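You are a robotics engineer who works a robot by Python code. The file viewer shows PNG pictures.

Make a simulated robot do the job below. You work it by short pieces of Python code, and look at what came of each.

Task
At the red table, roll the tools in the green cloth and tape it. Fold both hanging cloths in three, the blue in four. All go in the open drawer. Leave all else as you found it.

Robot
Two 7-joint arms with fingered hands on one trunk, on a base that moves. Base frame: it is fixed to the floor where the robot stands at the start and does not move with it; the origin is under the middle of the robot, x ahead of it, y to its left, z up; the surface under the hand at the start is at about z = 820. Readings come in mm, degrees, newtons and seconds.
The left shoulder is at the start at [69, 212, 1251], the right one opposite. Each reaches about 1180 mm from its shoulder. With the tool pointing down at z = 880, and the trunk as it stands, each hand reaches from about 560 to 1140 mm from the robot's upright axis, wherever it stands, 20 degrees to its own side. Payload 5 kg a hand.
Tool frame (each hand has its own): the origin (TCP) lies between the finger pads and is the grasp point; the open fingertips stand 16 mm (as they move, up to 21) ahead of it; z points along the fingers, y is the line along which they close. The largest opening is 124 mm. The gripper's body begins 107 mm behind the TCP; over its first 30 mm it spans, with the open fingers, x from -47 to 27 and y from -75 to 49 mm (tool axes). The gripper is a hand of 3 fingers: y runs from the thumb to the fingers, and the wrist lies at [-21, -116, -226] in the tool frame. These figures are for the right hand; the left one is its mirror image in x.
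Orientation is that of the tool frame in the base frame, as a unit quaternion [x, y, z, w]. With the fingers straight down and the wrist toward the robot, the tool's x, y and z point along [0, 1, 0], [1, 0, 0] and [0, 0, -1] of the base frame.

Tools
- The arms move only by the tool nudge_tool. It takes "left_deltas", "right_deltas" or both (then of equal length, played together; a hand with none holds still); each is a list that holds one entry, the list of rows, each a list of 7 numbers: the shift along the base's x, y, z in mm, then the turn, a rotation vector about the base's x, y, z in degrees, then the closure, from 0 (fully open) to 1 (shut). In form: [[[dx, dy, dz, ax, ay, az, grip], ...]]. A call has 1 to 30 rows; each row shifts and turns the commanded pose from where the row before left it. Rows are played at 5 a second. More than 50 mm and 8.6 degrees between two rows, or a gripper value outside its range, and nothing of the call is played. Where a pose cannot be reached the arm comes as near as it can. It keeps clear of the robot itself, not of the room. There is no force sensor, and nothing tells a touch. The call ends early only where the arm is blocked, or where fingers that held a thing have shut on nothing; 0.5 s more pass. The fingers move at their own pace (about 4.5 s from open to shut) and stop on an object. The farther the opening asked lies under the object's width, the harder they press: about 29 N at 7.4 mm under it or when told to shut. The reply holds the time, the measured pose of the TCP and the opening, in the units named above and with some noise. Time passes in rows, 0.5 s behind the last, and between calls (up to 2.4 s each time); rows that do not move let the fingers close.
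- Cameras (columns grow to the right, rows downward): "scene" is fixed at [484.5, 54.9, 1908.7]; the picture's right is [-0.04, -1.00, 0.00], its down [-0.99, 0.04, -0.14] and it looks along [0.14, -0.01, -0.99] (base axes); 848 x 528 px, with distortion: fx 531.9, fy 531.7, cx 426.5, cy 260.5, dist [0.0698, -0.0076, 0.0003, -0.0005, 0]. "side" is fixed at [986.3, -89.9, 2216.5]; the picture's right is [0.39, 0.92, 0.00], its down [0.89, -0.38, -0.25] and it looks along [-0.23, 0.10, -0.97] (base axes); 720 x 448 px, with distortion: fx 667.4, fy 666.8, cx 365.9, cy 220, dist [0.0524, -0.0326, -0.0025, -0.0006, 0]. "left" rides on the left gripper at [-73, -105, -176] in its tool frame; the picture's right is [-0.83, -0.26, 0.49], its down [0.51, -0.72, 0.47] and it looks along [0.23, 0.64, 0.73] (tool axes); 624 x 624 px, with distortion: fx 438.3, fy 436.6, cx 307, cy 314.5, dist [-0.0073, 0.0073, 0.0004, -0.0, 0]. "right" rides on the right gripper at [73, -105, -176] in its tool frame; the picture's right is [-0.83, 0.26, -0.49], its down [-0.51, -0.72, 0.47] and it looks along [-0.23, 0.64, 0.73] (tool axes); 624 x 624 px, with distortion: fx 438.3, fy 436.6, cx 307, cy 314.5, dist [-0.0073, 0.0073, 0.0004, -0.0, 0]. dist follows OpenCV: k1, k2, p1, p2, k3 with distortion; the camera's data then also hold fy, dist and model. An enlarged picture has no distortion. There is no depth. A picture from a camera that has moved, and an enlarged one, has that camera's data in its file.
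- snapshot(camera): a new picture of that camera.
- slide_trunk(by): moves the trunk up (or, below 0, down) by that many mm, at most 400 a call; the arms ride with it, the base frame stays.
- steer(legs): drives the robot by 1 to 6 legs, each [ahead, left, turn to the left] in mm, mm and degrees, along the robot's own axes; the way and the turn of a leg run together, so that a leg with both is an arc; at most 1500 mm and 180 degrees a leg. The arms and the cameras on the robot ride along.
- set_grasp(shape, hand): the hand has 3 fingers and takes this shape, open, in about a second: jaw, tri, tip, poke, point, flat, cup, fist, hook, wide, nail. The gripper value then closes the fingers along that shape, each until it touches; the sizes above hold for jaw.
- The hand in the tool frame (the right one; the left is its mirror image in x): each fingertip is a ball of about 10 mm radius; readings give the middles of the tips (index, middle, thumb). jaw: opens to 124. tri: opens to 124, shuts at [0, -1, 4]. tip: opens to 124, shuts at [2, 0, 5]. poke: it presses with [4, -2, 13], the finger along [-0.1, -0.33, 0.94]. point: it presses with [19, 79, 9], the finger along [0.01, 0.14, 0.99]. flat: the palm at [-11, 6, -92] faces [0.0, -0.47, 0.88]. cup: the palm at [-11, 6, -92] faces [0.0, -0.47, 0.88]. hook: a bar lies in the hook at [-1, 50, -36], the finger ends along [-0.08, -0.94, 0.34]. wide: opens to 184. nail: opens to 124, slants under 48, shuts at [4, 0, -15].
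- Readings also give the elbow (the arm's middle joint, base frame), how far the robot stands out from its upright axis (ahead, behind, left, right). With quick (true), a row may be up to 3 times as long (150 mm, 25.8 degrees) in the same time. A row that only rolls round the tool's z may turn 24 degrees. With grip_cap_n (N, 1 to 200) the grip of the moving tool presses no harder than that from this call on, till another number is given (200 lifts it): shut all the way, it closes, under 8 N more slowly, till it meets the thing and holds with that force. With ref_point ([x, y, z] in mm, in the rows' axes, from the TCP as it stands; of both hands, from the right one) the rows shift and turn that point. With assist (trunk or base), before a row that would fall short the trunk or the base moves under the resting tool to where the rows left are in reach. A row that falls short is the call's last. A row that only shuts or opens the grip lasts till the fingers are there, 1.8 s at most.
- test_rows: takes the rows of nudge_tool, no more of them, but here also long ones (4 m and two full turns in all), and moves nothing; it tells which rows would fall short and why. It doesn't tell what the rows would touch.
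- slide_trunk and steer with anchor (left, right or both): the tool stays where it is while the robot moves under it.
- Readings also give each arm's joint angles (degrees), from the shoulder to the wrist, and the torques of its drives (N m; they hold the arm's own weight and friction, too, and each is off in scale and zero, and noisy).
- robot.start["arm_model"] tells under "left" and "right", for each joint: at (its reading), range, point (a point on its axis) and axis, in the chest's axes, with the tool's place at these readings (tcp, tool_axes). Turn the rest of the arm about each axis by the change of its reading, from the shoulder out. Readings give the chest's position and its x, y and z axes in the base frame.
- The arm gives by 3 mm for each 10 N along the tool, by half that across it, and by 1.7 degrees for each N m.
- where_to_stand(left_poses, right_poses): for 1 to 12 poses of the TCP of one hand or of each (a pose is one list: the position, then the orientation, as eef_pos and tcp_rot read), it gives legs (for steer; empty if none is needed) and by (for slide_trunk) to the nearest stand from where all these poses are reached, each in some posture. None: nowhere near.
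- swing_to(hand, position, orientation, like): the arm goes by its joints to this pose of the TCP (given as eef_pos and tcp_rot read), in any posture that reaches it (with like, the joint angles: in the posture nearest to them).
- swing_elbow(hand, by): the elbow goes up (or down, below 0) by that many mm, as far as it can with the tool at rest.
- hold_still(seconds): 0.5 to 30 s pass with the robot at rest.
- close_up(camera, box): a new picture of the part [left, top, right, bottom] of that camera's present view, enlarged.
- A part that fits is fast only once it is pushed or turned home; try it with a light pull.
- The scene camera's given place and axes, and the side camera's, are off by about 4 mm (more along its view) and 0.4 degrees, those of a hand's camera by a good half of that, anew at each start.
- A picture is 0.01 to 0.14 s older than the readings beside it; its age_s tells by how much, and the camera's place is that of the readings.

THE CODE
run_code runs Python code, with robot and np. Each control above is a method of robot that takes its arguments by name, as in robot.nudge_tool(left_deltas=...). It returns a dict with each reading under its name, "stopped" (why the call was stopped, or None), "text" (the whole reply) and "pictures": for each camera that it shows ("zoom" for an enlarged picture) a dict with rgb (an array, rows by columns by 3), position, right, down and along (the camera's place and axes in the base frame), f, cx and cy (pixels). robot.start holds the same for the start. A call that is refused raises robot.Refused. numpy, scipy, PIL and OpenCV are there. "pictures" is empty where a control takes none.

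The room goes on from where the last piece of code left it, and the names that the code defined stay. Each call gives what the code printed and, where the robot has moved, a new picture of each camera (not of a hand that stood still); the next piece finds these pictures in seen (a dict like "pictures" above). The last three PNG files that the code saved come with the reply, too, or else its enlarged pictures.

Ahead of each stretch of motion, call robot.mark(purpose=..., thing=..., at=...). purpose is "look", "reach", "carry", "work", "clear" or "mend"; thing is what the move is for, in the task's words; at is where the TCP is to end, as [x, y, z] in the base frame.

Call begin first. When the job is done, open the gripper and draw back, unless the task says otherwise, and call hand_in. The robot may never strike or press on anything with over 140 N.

Request:
begin()

```text
The code runs in /workdir/runs/start0.
time: 0.0
left_eef_pos: [533.1, 350.1, 1069.5]
left_tcp_rot: [0.708, 0.707, -0.004, -0.003]
left_gripper_width: 123.5
left_shape: jaw
left_fingertips: [[-9.3, 70.7, 4.3], [16.4, 71.7, 5.1], [0.0, -71.1, 2.3]]
left_joint angles: [42.3, 60.4, 5.3, 139.5, 59.0, -100.0, 39.9]
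left_joint torques: [22.06, 26.07, 9.73, 1.6, -0.23, 0.79, -0.33]
left_elbow: [168.2, 630.1, 1037.1]
right_eef_pos: [639.9, -266.7, 1028.4]
right_tcp_rot: [0.707, 0.707, -0.003, -0.002]
right_gripper_width: 123.8
right_shape: jaw
right_fingertips: [[8.8, 70.9, 4.1], [-15.7, 72.1, 4.7], [-0.6, -72.8, 2.3]]
right_joint angles: [55.5, 29.4, -6.0, 128.9, 30.9, -113.9, 24.3]
right_joint torques: [25.2, 14.75, 7.02, 9.89, -0.39, 1.36, 0.18]
right_elbow: [304.9, -443.2, 903.1]
trunk travel left (down, up): [-445.0, 119.0]
robot x, y, heading: [-3.3, 0.5, -0.2]
stands out: [740.0, 260.0, 720.0, 530.0]
chest position: [51.2, 0.0, 1259.7]
chest axes: [[0.8973, 0.0, -0.4413], [0.0, 1.0, 0.0], [0.4413, 0.0, 0.8973]]
at 0 s; pictures: scene, right, left, side
```

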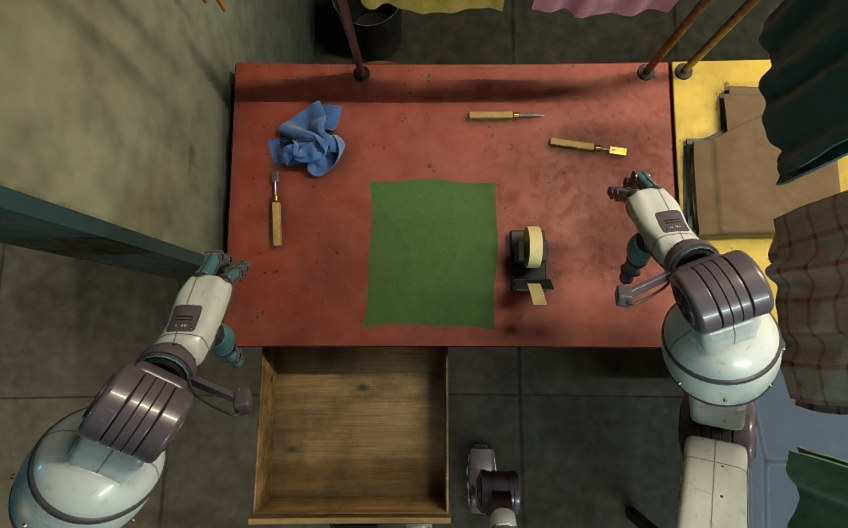

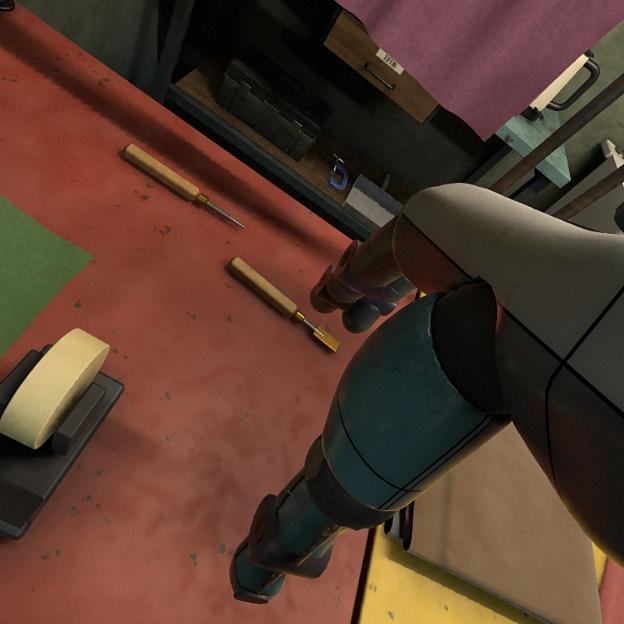

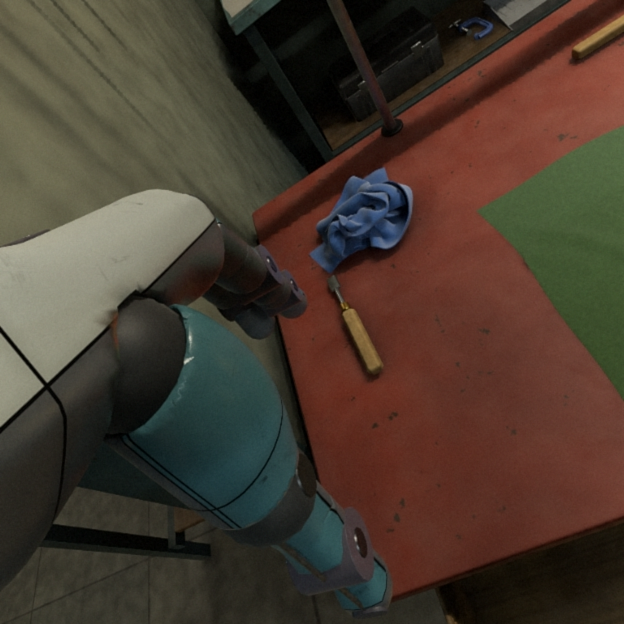

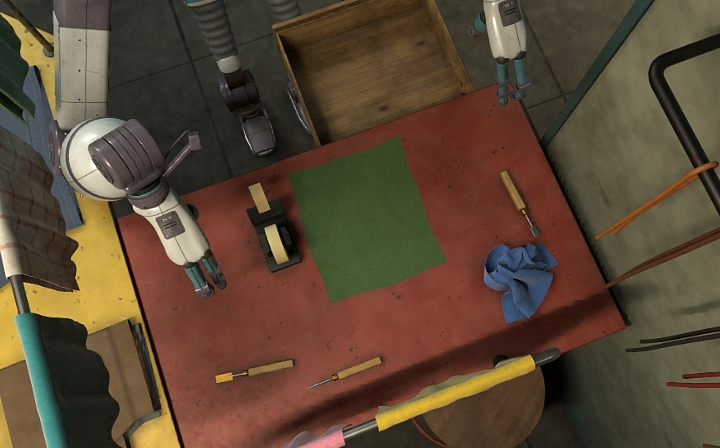

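```python
import numpy as np, cv2
from PIL import Image
st=robot.start
print(st.keys())
for k,v in st['pictures'].items():
    print(k,{a:(b if a!='rgb' else b.shape) for a,b in v.items()})
print(st['arm_model'])
for k,v in st['pictures'].items():
    Image.fromarray(v['rgb']).save(f'start_{k}.png')
r=robot.close_up(camera='scene',box=[220,0,700,360])
print(r['text'])
print({a:(b if a!='rgb' else b.shape) for a,b in r['pictures']['zoom'].items()})
Image.fromarray(r['pictures']['zoom']['rgb']).save('z1.png')
r=robot.close_up(camera='side',box=[100,60,660,448])
Image.fromarray(r['pictures']['zoom']['rgb']).save('z2.png')
```

```text
dict_keys(['stopped', 'text', 'time', 'left_eef_pos', 'left_tcp_rot', 'left_gripper_width', 'left_shape', 'left_fingertips', 'left_joint angles', 'left_joint torques', 'left_elbow', 'right_eef_pos', 'right_tcp_rot', 'right_gripper_width', 'right_shape', 'right_fingertips', 'right_joint angles', 'right_joint torques', 'right_elbow', 'trunk travel left (down, up)', 'robot x, y, heading', 'stands out', 'chest position', 'chest axes', 'pictures', 'arm_model'])
scene {'position': array([ 484.5,   54.9, 1908.7]), 'right': array([-0.038 , -0.9993,  0.    ]), 'down': array([-0.9897,  0.0377, -0.1384]), 'along': array([ 0.1383, -0.0053, -0.9904]), 'f': 531.9, 'cx': 426.5, 'cy': 260.5, 'fy': 531.7, 'dist': array([ 0.0698, -0.0076,  0.0003, -0.0005,  0.    ]), 'model': 'radial', 'age_s': 0.051, 'rgb': (528, 848, 3)}
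right {'position': array([ 536.9, -193.4, 1204.7]), 'right': array([ 0.2653, -0.8285,  0.4932]), 'down': array([-0.7247, -0.5087, -0.4648]), 'along': array([ 0.636 , -0.2342, -0.7353]), 'f': 438.3, 'cx': 307.0, 'cy': 314.5, 'fy': 436.6, 'dist': array([-0.0073,  0.0073,  0.0004, -0.    ,  0.    ]), 'model': 'radial', 'age_s': 0.044, 'rgb': (624, 624, 3)}
left {'position': array([ 428.9,  277.5, 1244.8]), 'right': array([-0.267 , -0.8309, -0.4881]), 'down': array([-0.725 ,  0.5069, -0.4663]), 'along': array([ 0.6349,  0.2293, -0.7378]), 'f': 438.3, 'cx': 307.0, 'cy': 314.5, 'fy': 436.6, 'dist': array([-0.0073,  0.0073,  0.0004, -0.    ,  0.    ]), 'model': 'radial', 'age_s': 0.049, 'rgb': (624, 624, 3)}
side {'position': array([ 986.3,  -89.9, 2216.5]), 'right': array([0.3932, 0.9195, 0.    ]), 'down': array([ 0.8903, -0.3807, -0.25  ]), 'along': array([-0.2299,  0.0983, -0.9682]), 'f': 667.4, 'cx': 365.9, 'cy': 220.0, 'fy': 666.8, 'dist': array([ 0.0524, -0.0326, -0.0025, -0.0006,  0.    ]), 'model': 'radial', 'age_s': 0.03, 'rgb': (448, 720, 3)}
{'left': {'at': [42.3, 60.44, 5.25, 139.47, 59.04, -99.98, 39.92], 'range': [[-66.0, 170.0], [-23.0, 147.0], [-147.0, 147.0], [2.0, 144.0], [-164.0, 164.0], [-115.0, 115.0], [-172.0, 172.0]], 'point': [[20.0, 127.9, 0.0], [20.0, 211.7, 0.0], [67.6, 336.6, -52.4], [203.3, 629.5, -148.4], [256.8, 561.7, -30.8], [314.2, 372.0, 194.7], [363.1, 371.9, 169.5]], 'axis': [[0.0, -1.0, 0.0], [0.7396, 0.0, 0.673], [-0.332, -0.8699, 0.3648], [0.6507, -0.4912, -0.579], [-0.1914, 0.6319, -0.7511], [-0.2954, -0.7668, -0.5698], [-0.8887, 0.0016, 0.4585]], 'slides': [False, False, False, False, False, False, False], 'tcp': [516.4, 350.3, 41.8], 'tool_axes': [[0.0015, 1.0, -0.0006], [0.901, -0.0012, 0.4338], [0.4338, -0.0012, -0.901]]}, 'right': {'at':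 [55.46, 29.36, -5.98, 128.89, 30.87, -113.87, 24.32], 'range': [[-66.0, 170.0], [-23.0, 147.0], [-147.0, 147.0], [2.0, 144.0], [-164.0, 164.0], [-115.0, 115.0], [-172.0, 172.0]], 'point': [[20.0, -128.0, 0.0], [20.0, -211.7, 0.0], [123.0, -282.1, -70.9], [385.2, -443.1, -208.0], [421.9, -401.2, -73.2], [428.2, -287.6, 204.6], [477.1, -287.6, 179.5]], 'axis': [[0.0, -1.0, 0.0], [-0.5669, 0.0, -0.8238], [0.7179, -0.4904, -0.4941], [-0.3427, -0.8668, 0.3623], [0.0209, 0.3785, 0.9253], [0.1877, -0.9106, 0.3683], [0.8895, -0.0014, -0.4569]], 'slides': [False, False, False, False, False, False, False], 'tcp': [630.6, -266.6, 52.0], 'tool_axes': [[0.0005, 1.0, -0.002], [0.9002, 0.0004, 0.4355], [0.4355, -0.002, -0.9002]]}}
1.48 times; it has an f, cx and cy of its own
{'position': array([ 484.5,   54.9, 1908.7]), 'right': array([-0.038 , -0.9993,  0.    ]), 'down': array([-0.9897,  0.0377, -0.1384]), 'along': array([ 0.1383, -0.0053, -0.9904]), 'f': 787.4, 'cx': 376.0, 'cy': 379.7, 'age_s': 0.051, 'rgb': (527, 848, 3)}
at 0 s; pictures: start_side.png, z1.png, z2.png
```

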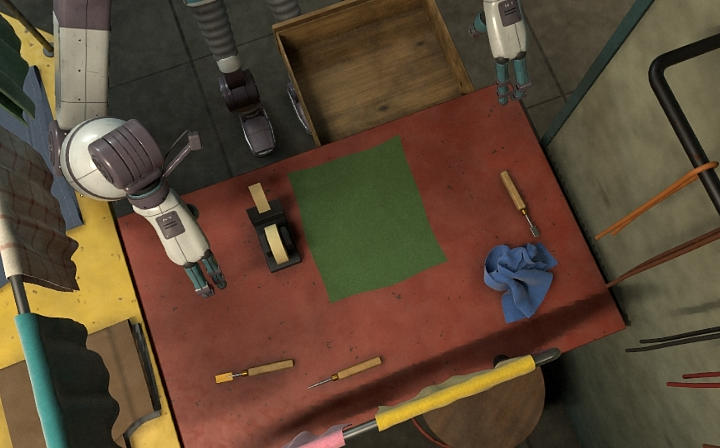

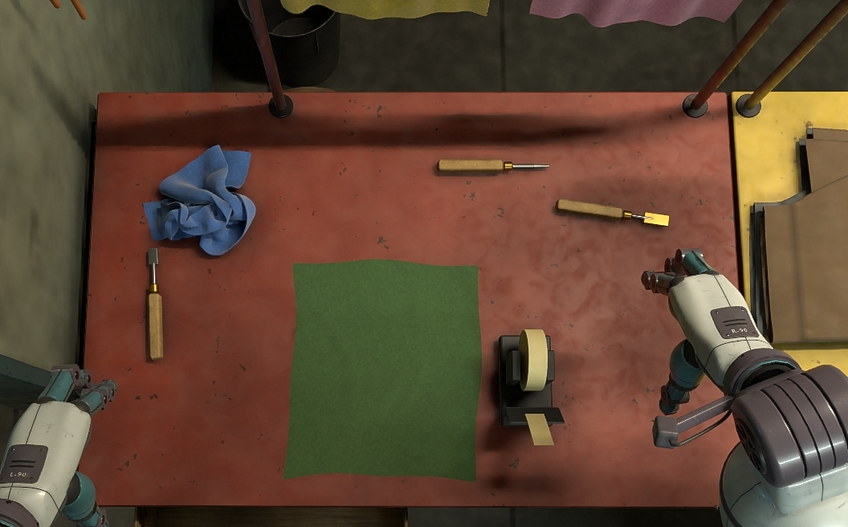

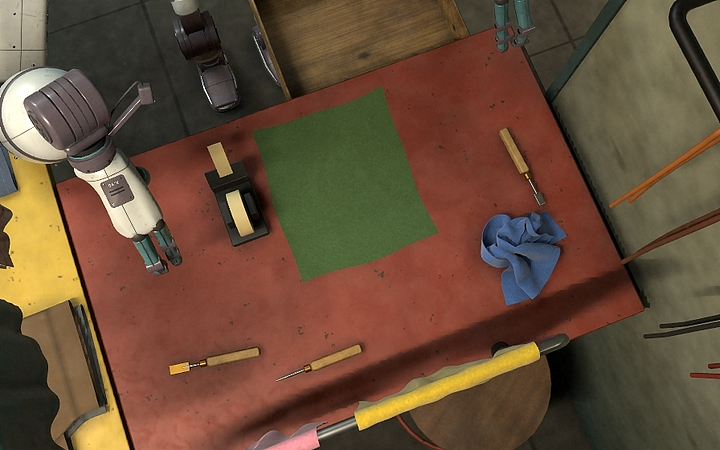

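```python
from scipy.spatial.transform import Rotation as Rot
def ray(cam,u,v):
    fx=cam['f']; fy=cam.get('fy',fx)
    if 'dist' in cam and cam['dist'] is not None:
        K=np.array([[fx,0,cam['cx']],[0,fy,cam['cy']],[0,0,1.]])
        p=cv2.undistortPoints(np.array([[[u,v]]],float),K,np.array(cam['dist'],float))[0,0]
    else:
        p=((u-cam['cx'])/fx,(v-cam['cy'])/fy)
    d=p[0]*np.array(cam['right'])+p[1]*np.array(cam['down'])+np.array(cam['along'])
    return np.array(cam['position'],float),d/np.linalg.norm(d)
def onz(cam,u,v,z=820):
    o,d=ray(cam,u,v); return o+d*(z-o[2])/d[2]
def onx(cam,u,v,x):
    o,d=ray(cam,u,v); return o+d*(x-o[0])/d[0]
def tri(*obs):
    A=np.zeros((3,3));b=np.zeros(3);rs=[]
    for cam,u,v in obs:
        o,d=ray(cam,u,v);M=np.eye(3)-np.outer(d,d);A+=M;b+=M@o;rs.append((o,M))
    p=np.linalg.solve(A,b)
    return np.round(p,1),[round(float(np.linalg.norm(M@(p-o))),1) for o,M in rs]
def proj(cam,P):
    P=np.atleast_2d(np.array(P,float))-np.array(cam['position'])
    z=P@np.array(cam['along']);x=P@np.array(cam['right'])/z;y=P@np.array(cam['down'])/z
    if 'dist' in cam:
        k1,k2,p1,p2,k3=cam['dist'];r2=x*x+y*y;s=1+k1*r2+k2*r2*r2+k3*r2**3
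        x,y=x*s+2*p1*x*y+p2*(r2+2*x*x),y*s+p1*(r2+2*y*y)+2*p2*x*y
    return np.stack([cam['f']*x+cam['cx'],cam.get('fy',cam['f'])*y+cam['cy']],1)
def save(img,name,scale=1):
    im=Image.fromarray(img)
    if scale!=1: im=im.resize((int(im.width*scale),int(im.height*scale)),Image.LANCZOS)
    im.save(name)
def zoom(cam,box,name):
    r=robot.close_up(camera=cam,box=box); z=r['pictures']['zoom']; save(z['rgb'],name); return z
def ortho(cam,x0,x1,y0,y1,z=820,s=2,name=None,grid=50):
    # top view: up=+x, left=+y
    H=int((x1-x0)*s);W=int((y1-y0)*s)
    xs=x1-(np.arange(H)+.5)/s;ys=y1-(np.arange(W)+.5)/s
    X,Y=np.meshgrid(xs,ys,indexing='ij')
    uv=proj(cam,np.stack([X.ravel(),Y.ravel(),np.full(X.size,z)],1)).astype(np.float32)
    im=cv2.remap(cam['rgb'],uv[:,0].reshape(H,W),uv[:,1].reshape(H,W),cv2.INTER_CUBIC)
    im=im.copy()
    if grid:
        ov=im.copy()
        for x in range(int(np.ceil(x0/grid))*grid,int(x1)+1,grid):
            r=int((x1-x)*s);cv2.line(ov,(0,r),(W,r),(255,255,255),1)
        for y in range(int(np.ceil(y0/grid))*grid,int(y1)+1,grid):
            c=int((y1-y)*s);cv2.line(ov,(c,0),(c,H),(255,255,255),1)
        im=cv2.addWeighted(ov,.25,im,.75,0)
        for x in range(int(np.ceil(x0/grid))*grid,int(x1)+1,grid):
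            r=int((x1-x)*s);cv2.putText(im,str(x),(2,r-2),0,.4,(255,255,0),1)
        for y in range(int(np.ceil(y0/grid))*grid,int(y1)+1,grid):
            c=int((y1-y)*s);cv2.putText(im,str(y),(c+2,12),0,.4,(0,255,255),1)
    if name: save(im,name)
    return im
S0=st['pictures']
za=zoom('scene',[480,200,580,320],'z1.png')
zb=zoom('side',[230,170,330,290],'z2.png')
zc=zoom('right',[0,300,200,560],'z3.png')
```

```text
at 0 s; pictures: z1.png, z2.png, z3.png
```

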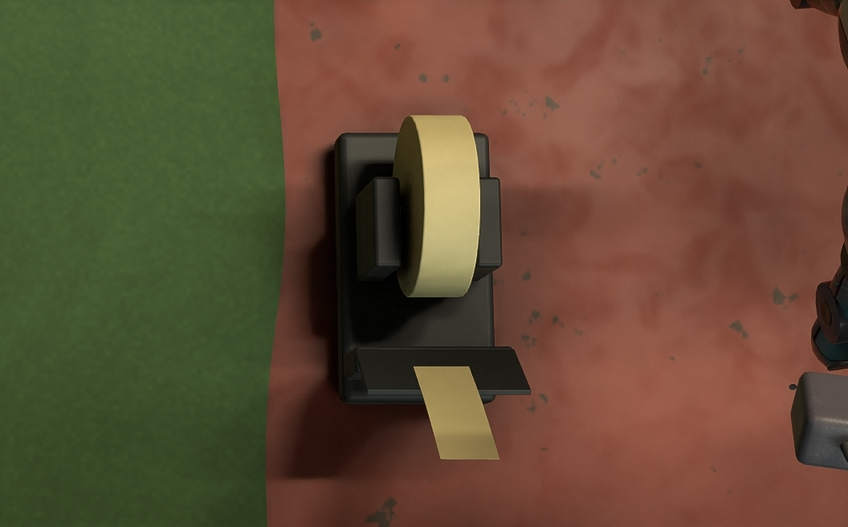

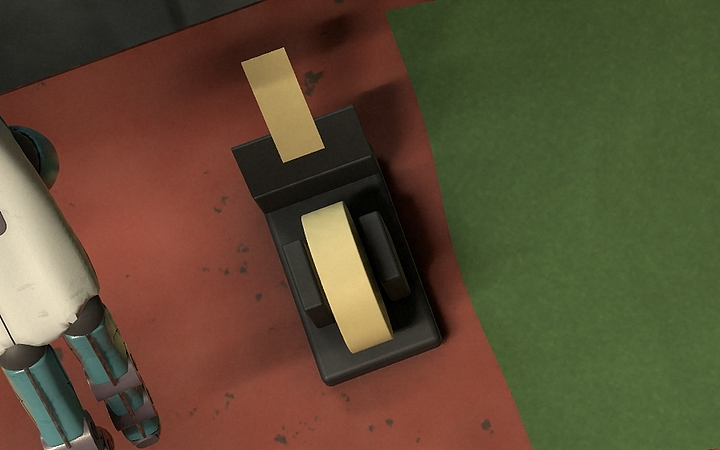

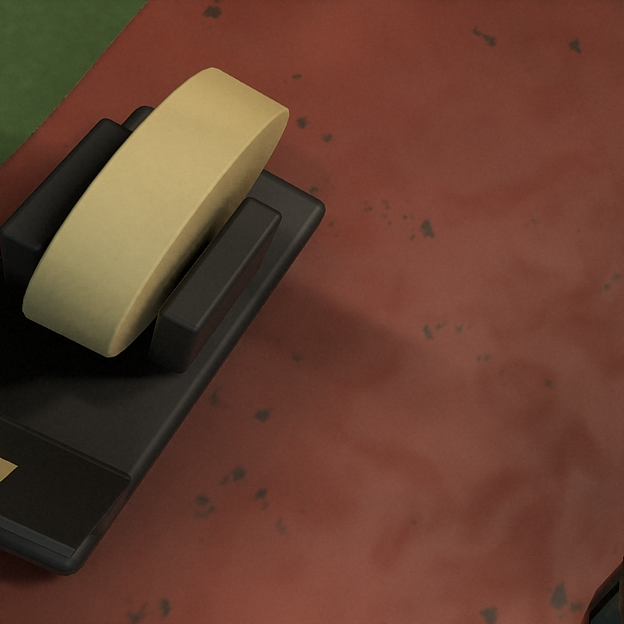

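```python
sc,sd,rc,lc=S0['scene'],S0['side'],S0['right'],S0['left']
print('tape free end L', tri((za,441,459),(zb,284,47)))
print('tape free end R', tri((za,499,459),(zb,242,62)))
print('tape root L', tri((za,413,367),(zb,325,148)))
print('tape root R', tri((za,469,367),(zb,283,163),(zc,18,465)))
print('ledge top R', tri((za,531,393),(zb,232,149)))
print('ledge top L', tri((za,368,393),(zb,353,105)))
print('ledge bot R', tri((za,515,349),(zb,253,197),(zc,130,481)))
print('green far right', tri((sc,496,183),(sd,331,302),(rc,94,259)))
print('green far left', tri((sc,370,182),(sd,447,262),(lc,479,210)))
print('green near left', tri((sc,364,326),(sd,401,136)))
print('green near right', tri((sc,494,329),(sd,289,173)))
print('table far left', tri((sc,236,64),(sd,627,326),(lc,252,213)))
for nm,uv in dict(nl=(227,346),nr=(680,347),fl=(236,64),fr=(669,63)).items(): print(nm,onz(sc,*uv))
ortho(sc,400,1080,-520,500,820,1.2,'z1.png')
ortho(sd,400,1080,-520,500,820,1.2,'z2.png')
zd=zoom('side',[260,320,600,448],'z3.png')
```

```text
tape free end L (array([ 533.1, -130.7,  961.7]), [6.8, 6.8])
tape free end R (array([ 532.3, -153.9,  962.4]), [6.9, 6.9])
tape root L (array([ 575.7, -132.4,  905.8]), [6.9, 6.9])
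tape root R (array([ 573.6, -157.7,  900.8]), [6.4, 7.7, 1.6])
ledge top R (array([ 561.5, -178.1,  922.7]), [7.1, 7.1])
ledge top L (array([ 564.1, -109.6,  921.3]), [7.0, 7.0])
ledge bot R (array([ 581.4, -180.2,  890.1]), [6.8, 7.9, 2.0])
green far right (array([790.3, -94.4, 824.1]), [9.0, 9.3, 4.0])
green far left (array([806.2, 166.2, 813.4]), [5.4, 9.0, 6.6])
green near left (array([509.4, 188.6, 831. ]), [9.3, 9.3])
green near right (array([494.6, -70.6, 843.4]), [9.3, 9.3])
table far left (array([1077.7,  449.4,  810. ]), [7.1, 11.9, 6.9])
nl [479.24446454 453.98571433 820.        ]
nr [ 443.77270428 -448.30359225  820.        ]
fl [1076.51575145  440.09438296  820.        ]
fr [1041.86200828 -483.75427249  820.        ]
at 0 s; pictures: z1.png, z2.png, z3.png
```

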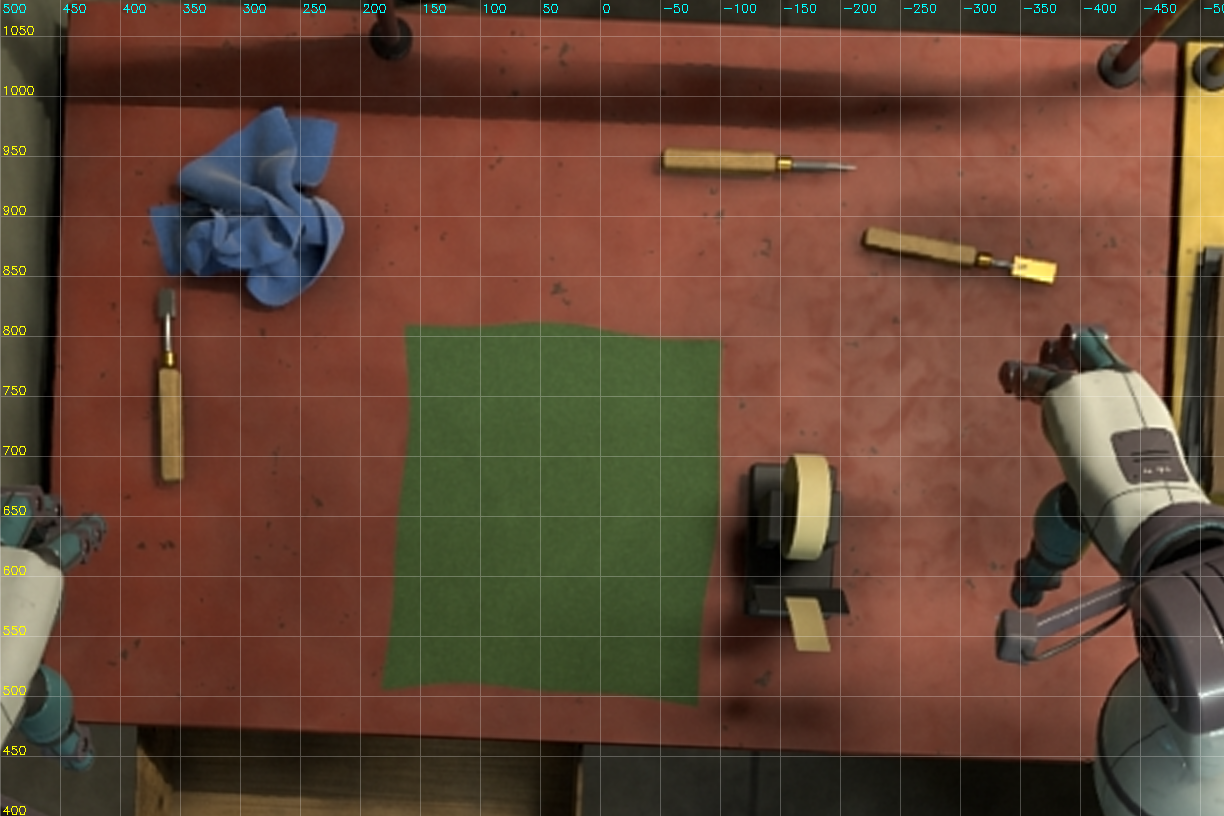

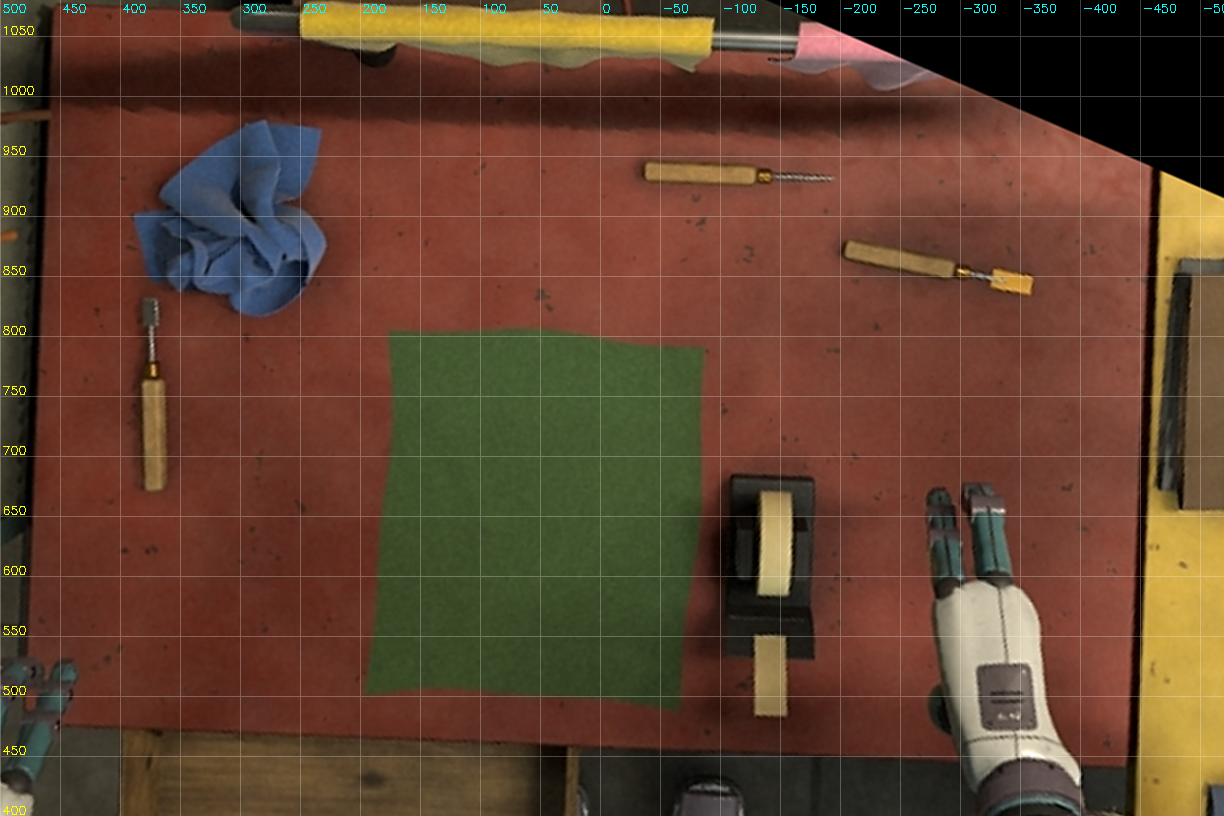

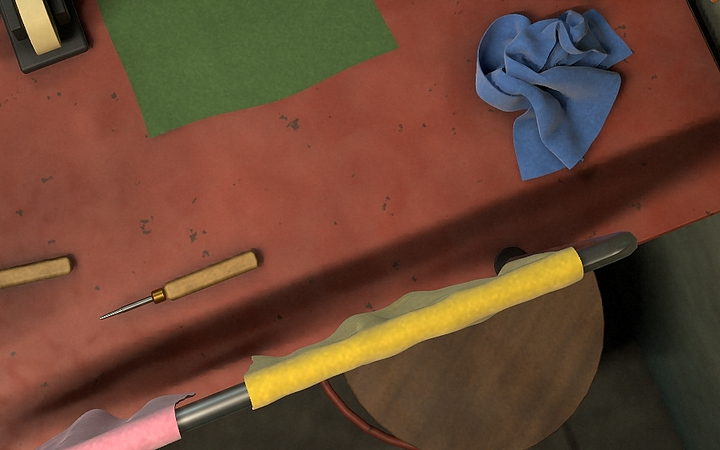

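```python
ze=zoom('scene',[330,0,530,100],'z1.png')
zf=zoom('scene',[510,0,780,100],'z2.png')
zg=zoom('right',[324,0,624,300],'z3.png')
```

```text
at 0 s; pictures: z1.png, z2.png, z3.png
```

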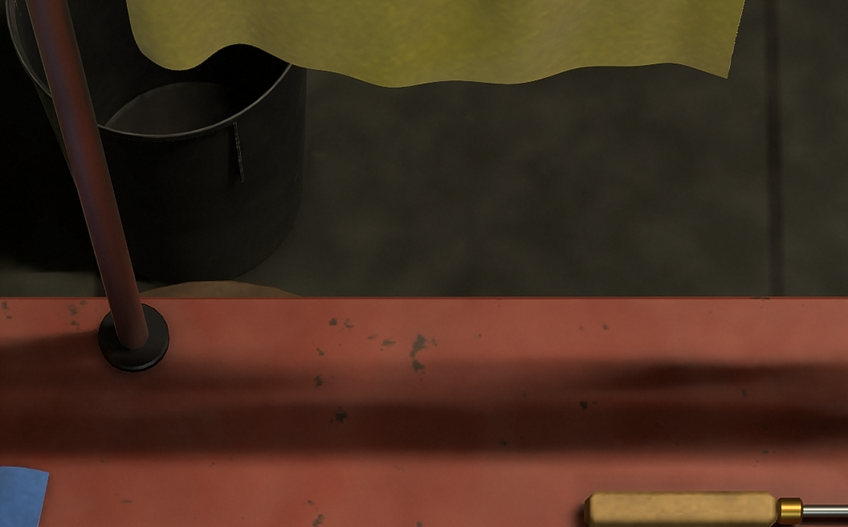

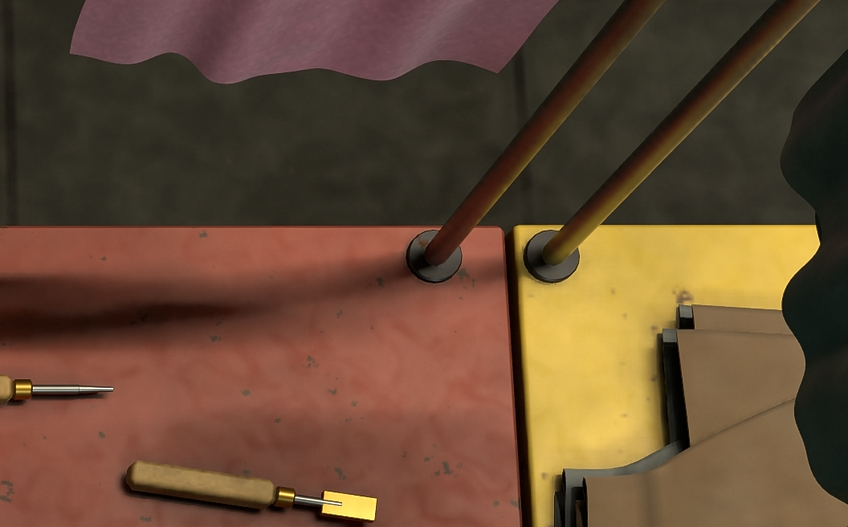

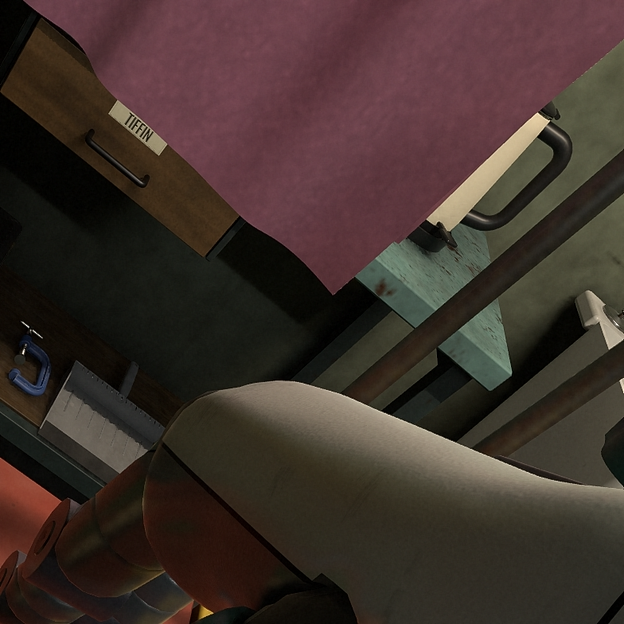

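```python
ortho(rc,400,1080,-520,500,820,1.2,'z1.png')
ortho(lc,400,1080,-520,500,820,1.2,'z2.png')
zh=zoom('scene',[220,320,540,528],'z3.png')
```

```text
at 0 s; pictures: z1.png, z2.png, z3.png
```

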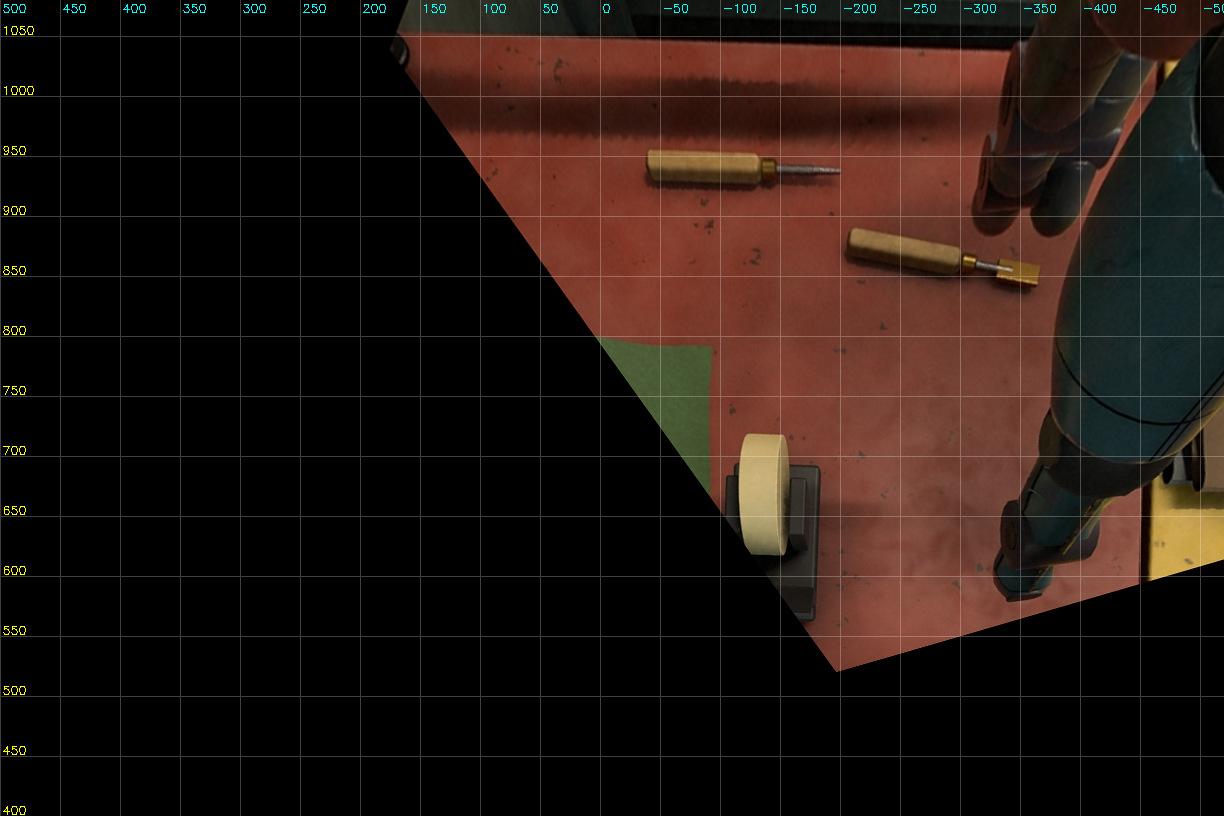

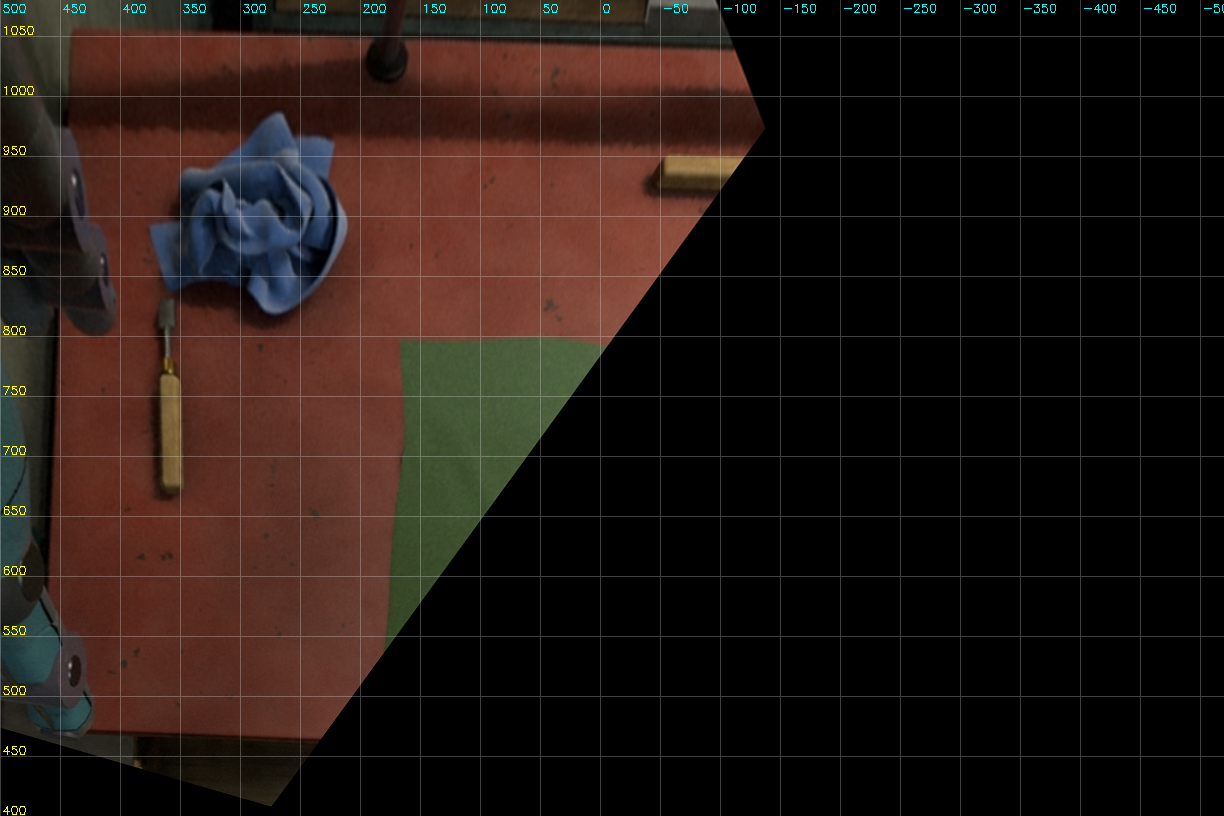

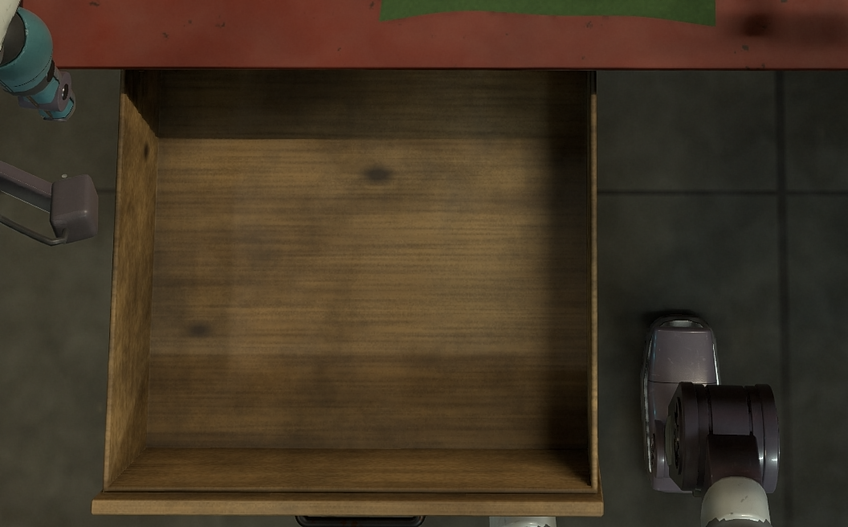

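```python
from scipy.optimize import least_squares
def tiles(camname,boxes):
    return [robot.close_up(camera=camname,box=b)['pictures']['zoom'] for b in boxes]
T={'scene':tiles('scene',[[220,50,470,205],[440,50,690,205],[220,195,470,350],[440,195,690,350]]),
   'side':tiles('side',[[110,130,380,298],[110,280,380,448],[360,60,630,228],[360,210,630,378]]),
   'right':tiles('right',[[0,0,330,330],[0,294,330,624]]),
   'left':tiles('left',[[240,0,624,384],[240,240,624,624]])}
def patch(cam,x,y,h,s=2,z=820):
    im=ortho(cam,x-h,x+h,y-h,y+h,z,s,None,0).astype(np.float32)
    g=im[...,0]/(im.sum(2)+1)*300
    g=g-cv2.GaussianBlur(g,(0,0),10)
    return cv2.GaussianBlur(g,(0,0),1.2)
def best_tile(name,x,y,h):
    for c in T[name]:
        uv=proj(c,[[x-h,y-h,820],[x+h,y-h,820],[x-h,y+h,820],[x+h,y+h,820]])
        H,W=c['rgb'].shape[:2]
        if (uv>0).all() and (uv[:,0]<W).all() and (uv[:,1]<H).all(): return c
    return None
feats=[(838,33),(900,-98),(872,-138),(935,88),(1035,33),(1035,62),(625,370),(660,236),(800,282),(545,385),(812,-245),(742,-118),(707,-228),(615,-205),(797,-100),(808,162),(507,181),(492,-82),(690,270),(560,268),(1040,-210),(875,-328),(510,-137),(795,-207),(590,-205)]
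obs=[]
for (x,y) in feats:
    c0=best_tile('scene',x,y,18)
    if c0 is None: continue
    t=patch(c0,x,y,16)
    o={'scene':(c0,proj(c0,[x,y,820])[0])};txt=''
    for n in ['side','right','left']:
        c=best_tile(n,x,y,25)
        if c is None: continue
        p=patch(c,x,y,40)
        m=cv2.matchTemplate(p,t,cv2.TM_CCOEFF_NORMED)
        _,mx,_,loc=cv2.minMaxLoc(m)
        dy=-(loc[0]-48)/2;dx=-(loc[1]-48)/2
        txt+=f' {n}:({dx},{dy}) {mx:.2f}'
        if mx>0.65:o[n]=(c,proj(c,[x+dx,y+dy,820])[0])
    print((x,y),txt)
    if len(o)>1: obs.append(((x,y),o))
save(sc['rgb'][:10,:10],'z1.png');save(sc['rgb'][:10,:10],'z2.png');save(sc['rgb'][:10,:10],'z3.png')
```

```text
(838, 33)  side:(-3.5,14.5) 0.98 left:(-13.0,7.0) 0.97
(900, -98)  side:(-4.0,15.5) 0.96 right:(-7.5,8.0) 0.86
(872, -138)  side:(-4.0,15.5) 0.96 right:(-7.0,9.0) 0.87
(935, 88)  side:(-4.0,14.5) 0.91 left:(-16.0,6.5) 0.74
(1035, 33)  right:(-12.0,5.0) 0.91 left:(-19.0,8.0) 0.87
(1035, 62)  right:(-13.0,3.5) 0.61 left:(-20.5,7.0) 0.40
(625, 370)  side:(-2.5,15.0) 0.93 left:(-8.5,1.0) 0.96
(660, 236)  side:(-2.5,14.5) 0.90 left:(-9.0,3.5) 0.92
(800, 282)  side:(-4.0,14.0) 0.60 left:(-13.0,2.5) 0.86
(545, 385)  side:(-2.5,15.0) 0.93 left:(-7.0,1.0) 0.95
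(812, -245)  side:(-4.0,16.5) 0.90
(742, -118) 
(707, -228)  right:(-3.0,10.5) 0.93
(615, -205)  side:(-13.0,19.5) 0.74 right:(17.0,13.0) 0.75
(797, -100)  side:(-4.5,15.5) 0.99 right:(-4.5,8.5) 0.98
(808, 162)  side:(-3.5,14.5) 0.99 left:(-12.0,4.5) 0.99
(507, 181)  side:(-2.5,15.0) 0.99
(492, -82)  side:(-2.5,15.5) 0.98
(690, 270)  side:(-2.5,14.5) 0.87 left:(-10.0,2.5) 0.87
(560, 268)  side:(-2.5,14.5) 0.79 left:(-7.5,3.0) 0.87
(1040, -210)  right:(-11.5,-14.5) 0.64
(875, -328)  side:(-9.0,19.5) 0.88
(510, -137)  side:(-2.0,17.0) 0.48
(795, -207)  side:(-4.0,16.0) 0.86
(590, -205)  side:(-2.5,18.0) 0.54 right:(0.0,13.0) 0.54
at 0 s; pictures: z1.png, z2.png, z3.png
```

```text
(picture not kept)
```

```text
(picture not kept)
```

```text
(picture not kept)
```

```python
names=['scene','side','right','left']
def corr(cam,p):
    c=dict(cam);R=Rot.from_rotvec(np.radians(p[3:6])).as_matrix()
    c['position']=np.array(cam['position'])+p[:3]
    for k in('right','down','along'):c[k]=R@np.array(cam[k])
    return c
ob=[o for o in obs if o[0] not in [(615,-205),(875,-328),(1040,-210)]]
free=[[('scene',za,441,459),('side',zb,284,47)],[('scene',za,499,459),('side',zb,242,62)],[('scene',za,469,367),('side',zb,283,163),('right',zc,18,465)],[('scene',za,515,349),('side',zb,253,197),('right',zc,130,481)]]
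sig={'scene':[3,3,5,.3,.3,.3],'side':[3,3,5,.3,.3,.3],'right':[3,3,3,.25,.25,.25],'left':[3,3,3,.25,.25,.25]}
def res(p):
    P={n:p[6*i:6*i+6] for i,n in enumerate(names)};z=p[24];r=[]
    for n in names:r+=list(P[n]/sig[n])
    r.append((z-820)/10)
    for xy,o in ob:
        pts=np.array([onz(corr(c,P[n]),*uv,z)[:2] for n,(c,uv) in o.items()])
        r+=list(((pts-pts.mean(0))/0.6).ravel())
    for f in free:
        A=np.zeros((3,3));b=np.zeros(3);rs=[]
        for n,c,u,v in f:
            o,d=ray(corr(c,P[n]),u,v);M=np.eye(3)-np.outer(d,d);A+=M;b+=M@o;rs.append((o,M))
        q=np.linalg.solve(A,b)
        for o,M in rs:r+=list(M@(q-o)/0.8)
    return np.array(r)
p0=np.zeros(25);p0[24]=820
s=least_squares(res,p0,loss='soft_l1')
CAL={n:s.x[6*i:6*i+6] for i,n in enumerate(names)}
print({k:np.round(v,2) for k,v in CAL.items()},s.x[24],np.sqrt(np.mean(s.fun**2)), np.sqrt(np.diag(np.linalg.inv(s.jac.T@s.jac)))[24])
ZT=s.x[24]
C=lambda n,c:corr(c,CAL[n])
SC,SD,RC,LC=C('scene',sc),C('side',sd),C('right',rc),C('left',lc)
ZA,ZB,ZC=C('scene',za),C('side',zb),C('right',zc)
print('tape free end L', tri((ZA,441,459),(ZB,284,47)))
print('tape free end R', tri((ZA,499,459),(ZB,242,62)))
print('tape root L', tri((ZA,413,367),(ZB,325,148)))
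print('tape root R', tri((ZA,469,367),(ZB,283,163),(ZC,18,465)))
print('ledge top R', tri((ZA,531,393),(ZB,232,149)))
print('ledge top L', tri((ZA,368,393),(ZB,353,105)))
print('ledge bot R', tri((ZA,515,349),(ZB,253,197),(ZC,130,481)))
print('pink bottom right',tri((C('scene',zf),499,73),(C('right',zg),334,295)))
print('yellow bottom right',tri((C('scene',ze),728,78),(C('side',zd),252,356)))
print('pink bottom left',tri((C('scene',zf),70,53),(C('side',zd),195,394)))
print('post feet',onz(C('scene',ze),133,340,ZT+5),onz(C('scene',zf),434,258,ZT+5))
zi=zoom('side',[250,0,500,156],'z1.png')
zj=zoom('side',[460,0,720,200],'z2.png')
zk=zoom('scene',[0,0,330,300],'z3.png')
```

```text
{'scene': array([ 0.68,  2.72, -6.74,  0.17,  0.1 ,  0.06]), 'side': array([ 0.13, -1.38, -0.76, -0.29, -0.1 ,  0.15]), 'right': array([-2.93, -3.63,  0.99,  0.04, -0.24,  0.  ]), 'left': array([ 1.46,  1.81,  1.26,  0.14, -0.31,  0.06])} 815.1552014786457 0.36713521578277947 3.845586484305702
tape free end L (array([ 530.7, -134.3,  938.6]), [0.3, 0.3])
tape free end R (array([ 529.8, -158. ,  938.9]), [0.3, 0.3])
tape root L (array([ 573.9, -136.1,  881.6]), [0.2, 0.2])
tape root R (array([ 573.1, -160.3,  882.7]), [0.4, 0.2, 0.2])
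ledge top R (array([ 559.5, -182.7,  898. ]), [0.5, 0.5])
ledge top L (array([ 562.1, -112.8,  897.9]), [0.4, 0.4])
ledge bot R (array([ 581.1, -183.6,  870.5]), [0.5, 0.5, 0.2])
pink bottom right (array([1009.3, -366.9, 1046.1]), [0.1, 0.1])
yellow bottom right (array([1016.5,  -86.2, 1064.3]), [0.3, 0.3])
pink bottom left (array([1025.8, -138.5, 1052.2]), [0.2, 0.2])
post feet [1040.59177448  179.41983365  820.15520148] [1018.03394715 -423.36532878  820.15520148]
at 0 s; pictures: z1.png, z2.png, z3.png
```

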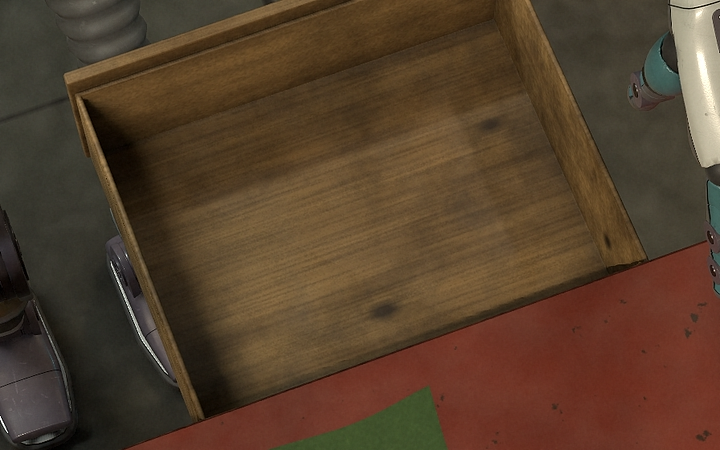

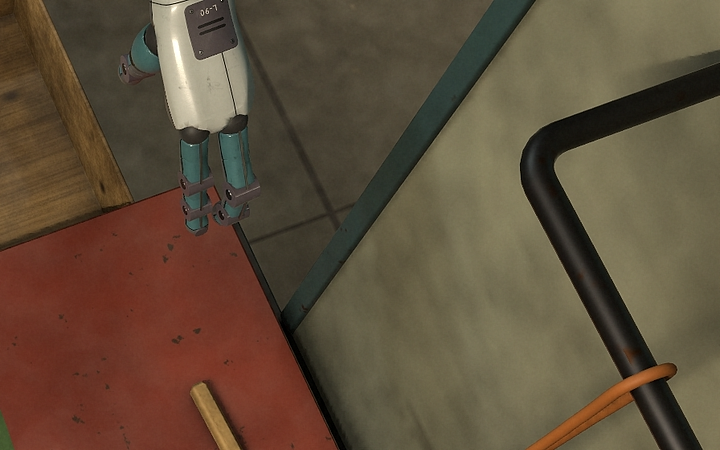

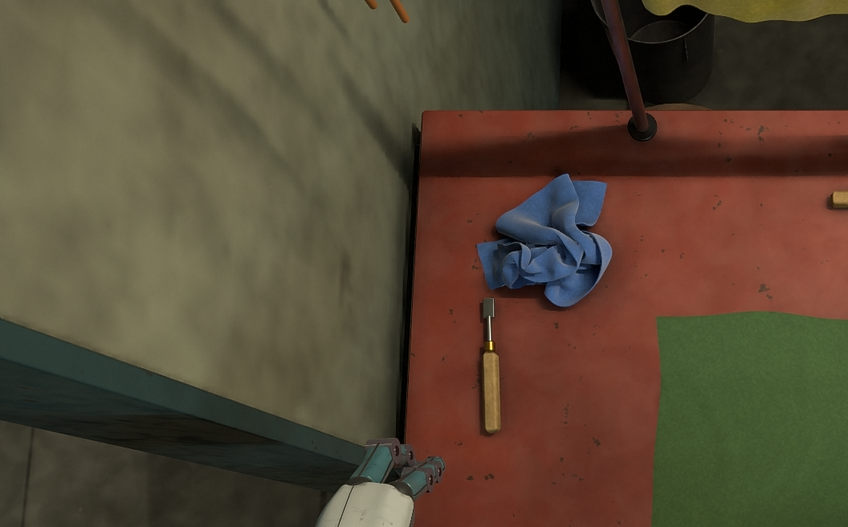

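```python
ZH,ZI,ZJ,ZK,ZD,ZE,ZF,ZG=C('scene',zh),C('side',zi),C('side',zj),C('scene',zk),C('side',zd),C('scene',ze),C('scene',zf),C('right',zg)
print('knot1',tri((ZH,376,174),(ZI,384,311)))
print('knot2',tri((ZH,199,330),(ZI,489,124)))
print('front top right outer',tri((ZH,603,516),(ZI,64,74)))
print('side top right front inner',tri((ZH,591,489),(ZI,84,95)))
print('floor front left',tri((ZH,146,448),(ZI,495,22)))
print('side knot',tri((ZH,146,151),(ZI,606,241)))
for uv in [(146,448),(158,138),(588,448),(588,80)]: print('floor',onz(ZH,*uv,640).round())
# vertical line helper
def vline(cam,p,q):
    o,d1=ray(cam,*p);_,d2=ray(cam,*q);n=np.cross(d1,d2);return o,n/np.linalg.norm(n)
def vinter(a,b):
    A=np.array([a[1][:2],b[1][:2]]);bb=np.array([a[1][:2]@a[0][:2],b[1][:2]@b[0][:2]]);return np.linalg.solve(A,bb)
print('wall end inner edge', vinter(vline(ZK,(0,318),(366,445)),vline(ZJ,(537,0),(292,332))))
print('wall end near inner edge', vinter(vline(ZK,(0,358),(364,456)),vline(ZJ,(512,0),(281,315))))
# rail: assume plane through the posts
a=np.array([1040.6,179.4]);b=np.array([1018,-423.4])
def onrail(cam,u,v,off=0):
    o,d=ray(cam,u,v);t=(a-b)/np.linalg.norm(a-b);n=np.array([t[1],-t[0],0]);s=(off+n[:2]@a-n@o)/(n@d);return o+s*d
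for uv in [(622,244),(580,261),(249,392),(178,421)]: print(onrail(ZD,*uv).round(),[onz(ZD,*uv,z).round()[:2] for z in (1200,1250,1300,1350)])
zl=zoom('scene',[640,0,848,528],'z1.png')
zm=zoom('side',[0,0,240,448],'z2.png')
zn=zoom('scene',[255,90,365,190],'z3.png')
```

```text
knot1 (array([371. , 211.4, 659.8]), [0.5, 0.5])
knot2 (array([244.6, 367.5, 664.1]), [0.4, 0.4])
front top right outer (array([115.5,  27.2, 773.7]), [0.6, 0.6])
side top right front inner (array([131.6,  36.1, 759.7]), [1.3, 1.3])
floor front left (array([143.5, 419.6, 645. ]), [0.4, 0.4])
side knot (array([401.2, 404.3, 697.6]), [0.3, 0.3])
floor [142. 421. 640.]
floor [408. 410. 640.]
floor [128.  34. 640.]
floor [446.  20. 640.]
wall end inner edge [653.18799224 492.89675284]
wall end near inner edge [629.5899126  526.80986208]
[1040.  159. 1288.] [array([1045.,  182.]), array([1042.,  169.]), array([1039.,  156.]), array([1036.,  142.])]
[1039.  128. 1292.] [array([1044.,  150.]), array([1041.,  138.]), array([1038.,  126.]), array([1035.,  114.])]
[1030.  -97. 1282.] [array([1034.,  -98.]), array([1032.,  -97.]), array([1029.,  -97.]), array([1027.,  -97.])]
[1028. -145. 1291.] [array([1033., -150.]), array([1030., -147.]), array([1028., -144.]), array([1026., -141.])]
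at 0 s; pictures: z1.png, z2.png, z3.png
```

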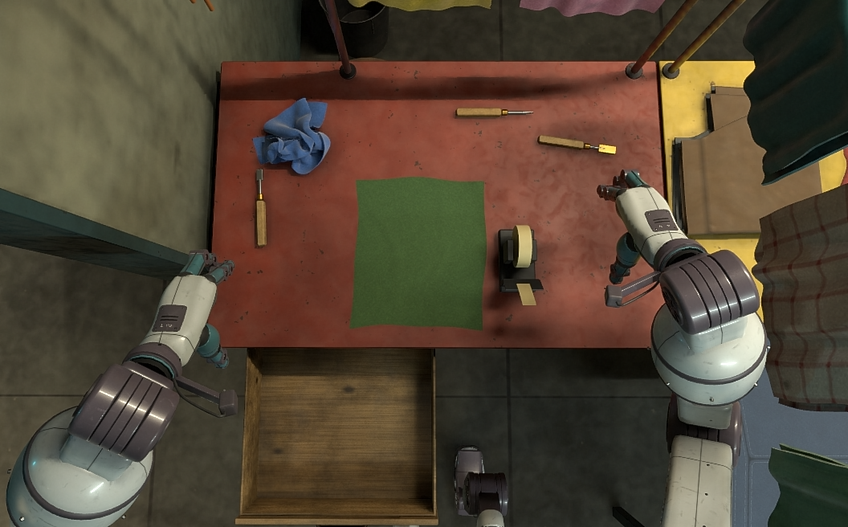

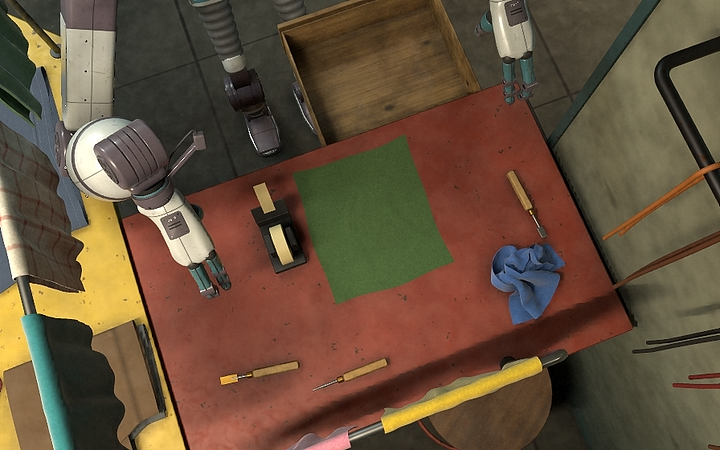

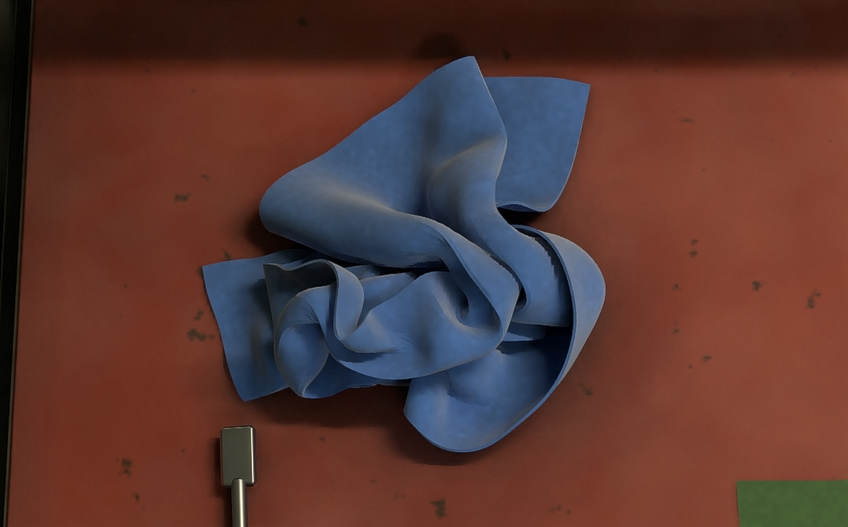

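```python
z1=zoom('right',[100,120,360,380],'z1.png')
z2=zoom('left',[300,260,430,390],'z2.png')
z3=zoom('scene',[455,90,640,175],'z3.png')
Z1,Z2,Z3=C('right',z1),C('left',z2),C('scene',z3)
```

```text
at 0 s; pictures: z1.png, z2.png, z3.png
```

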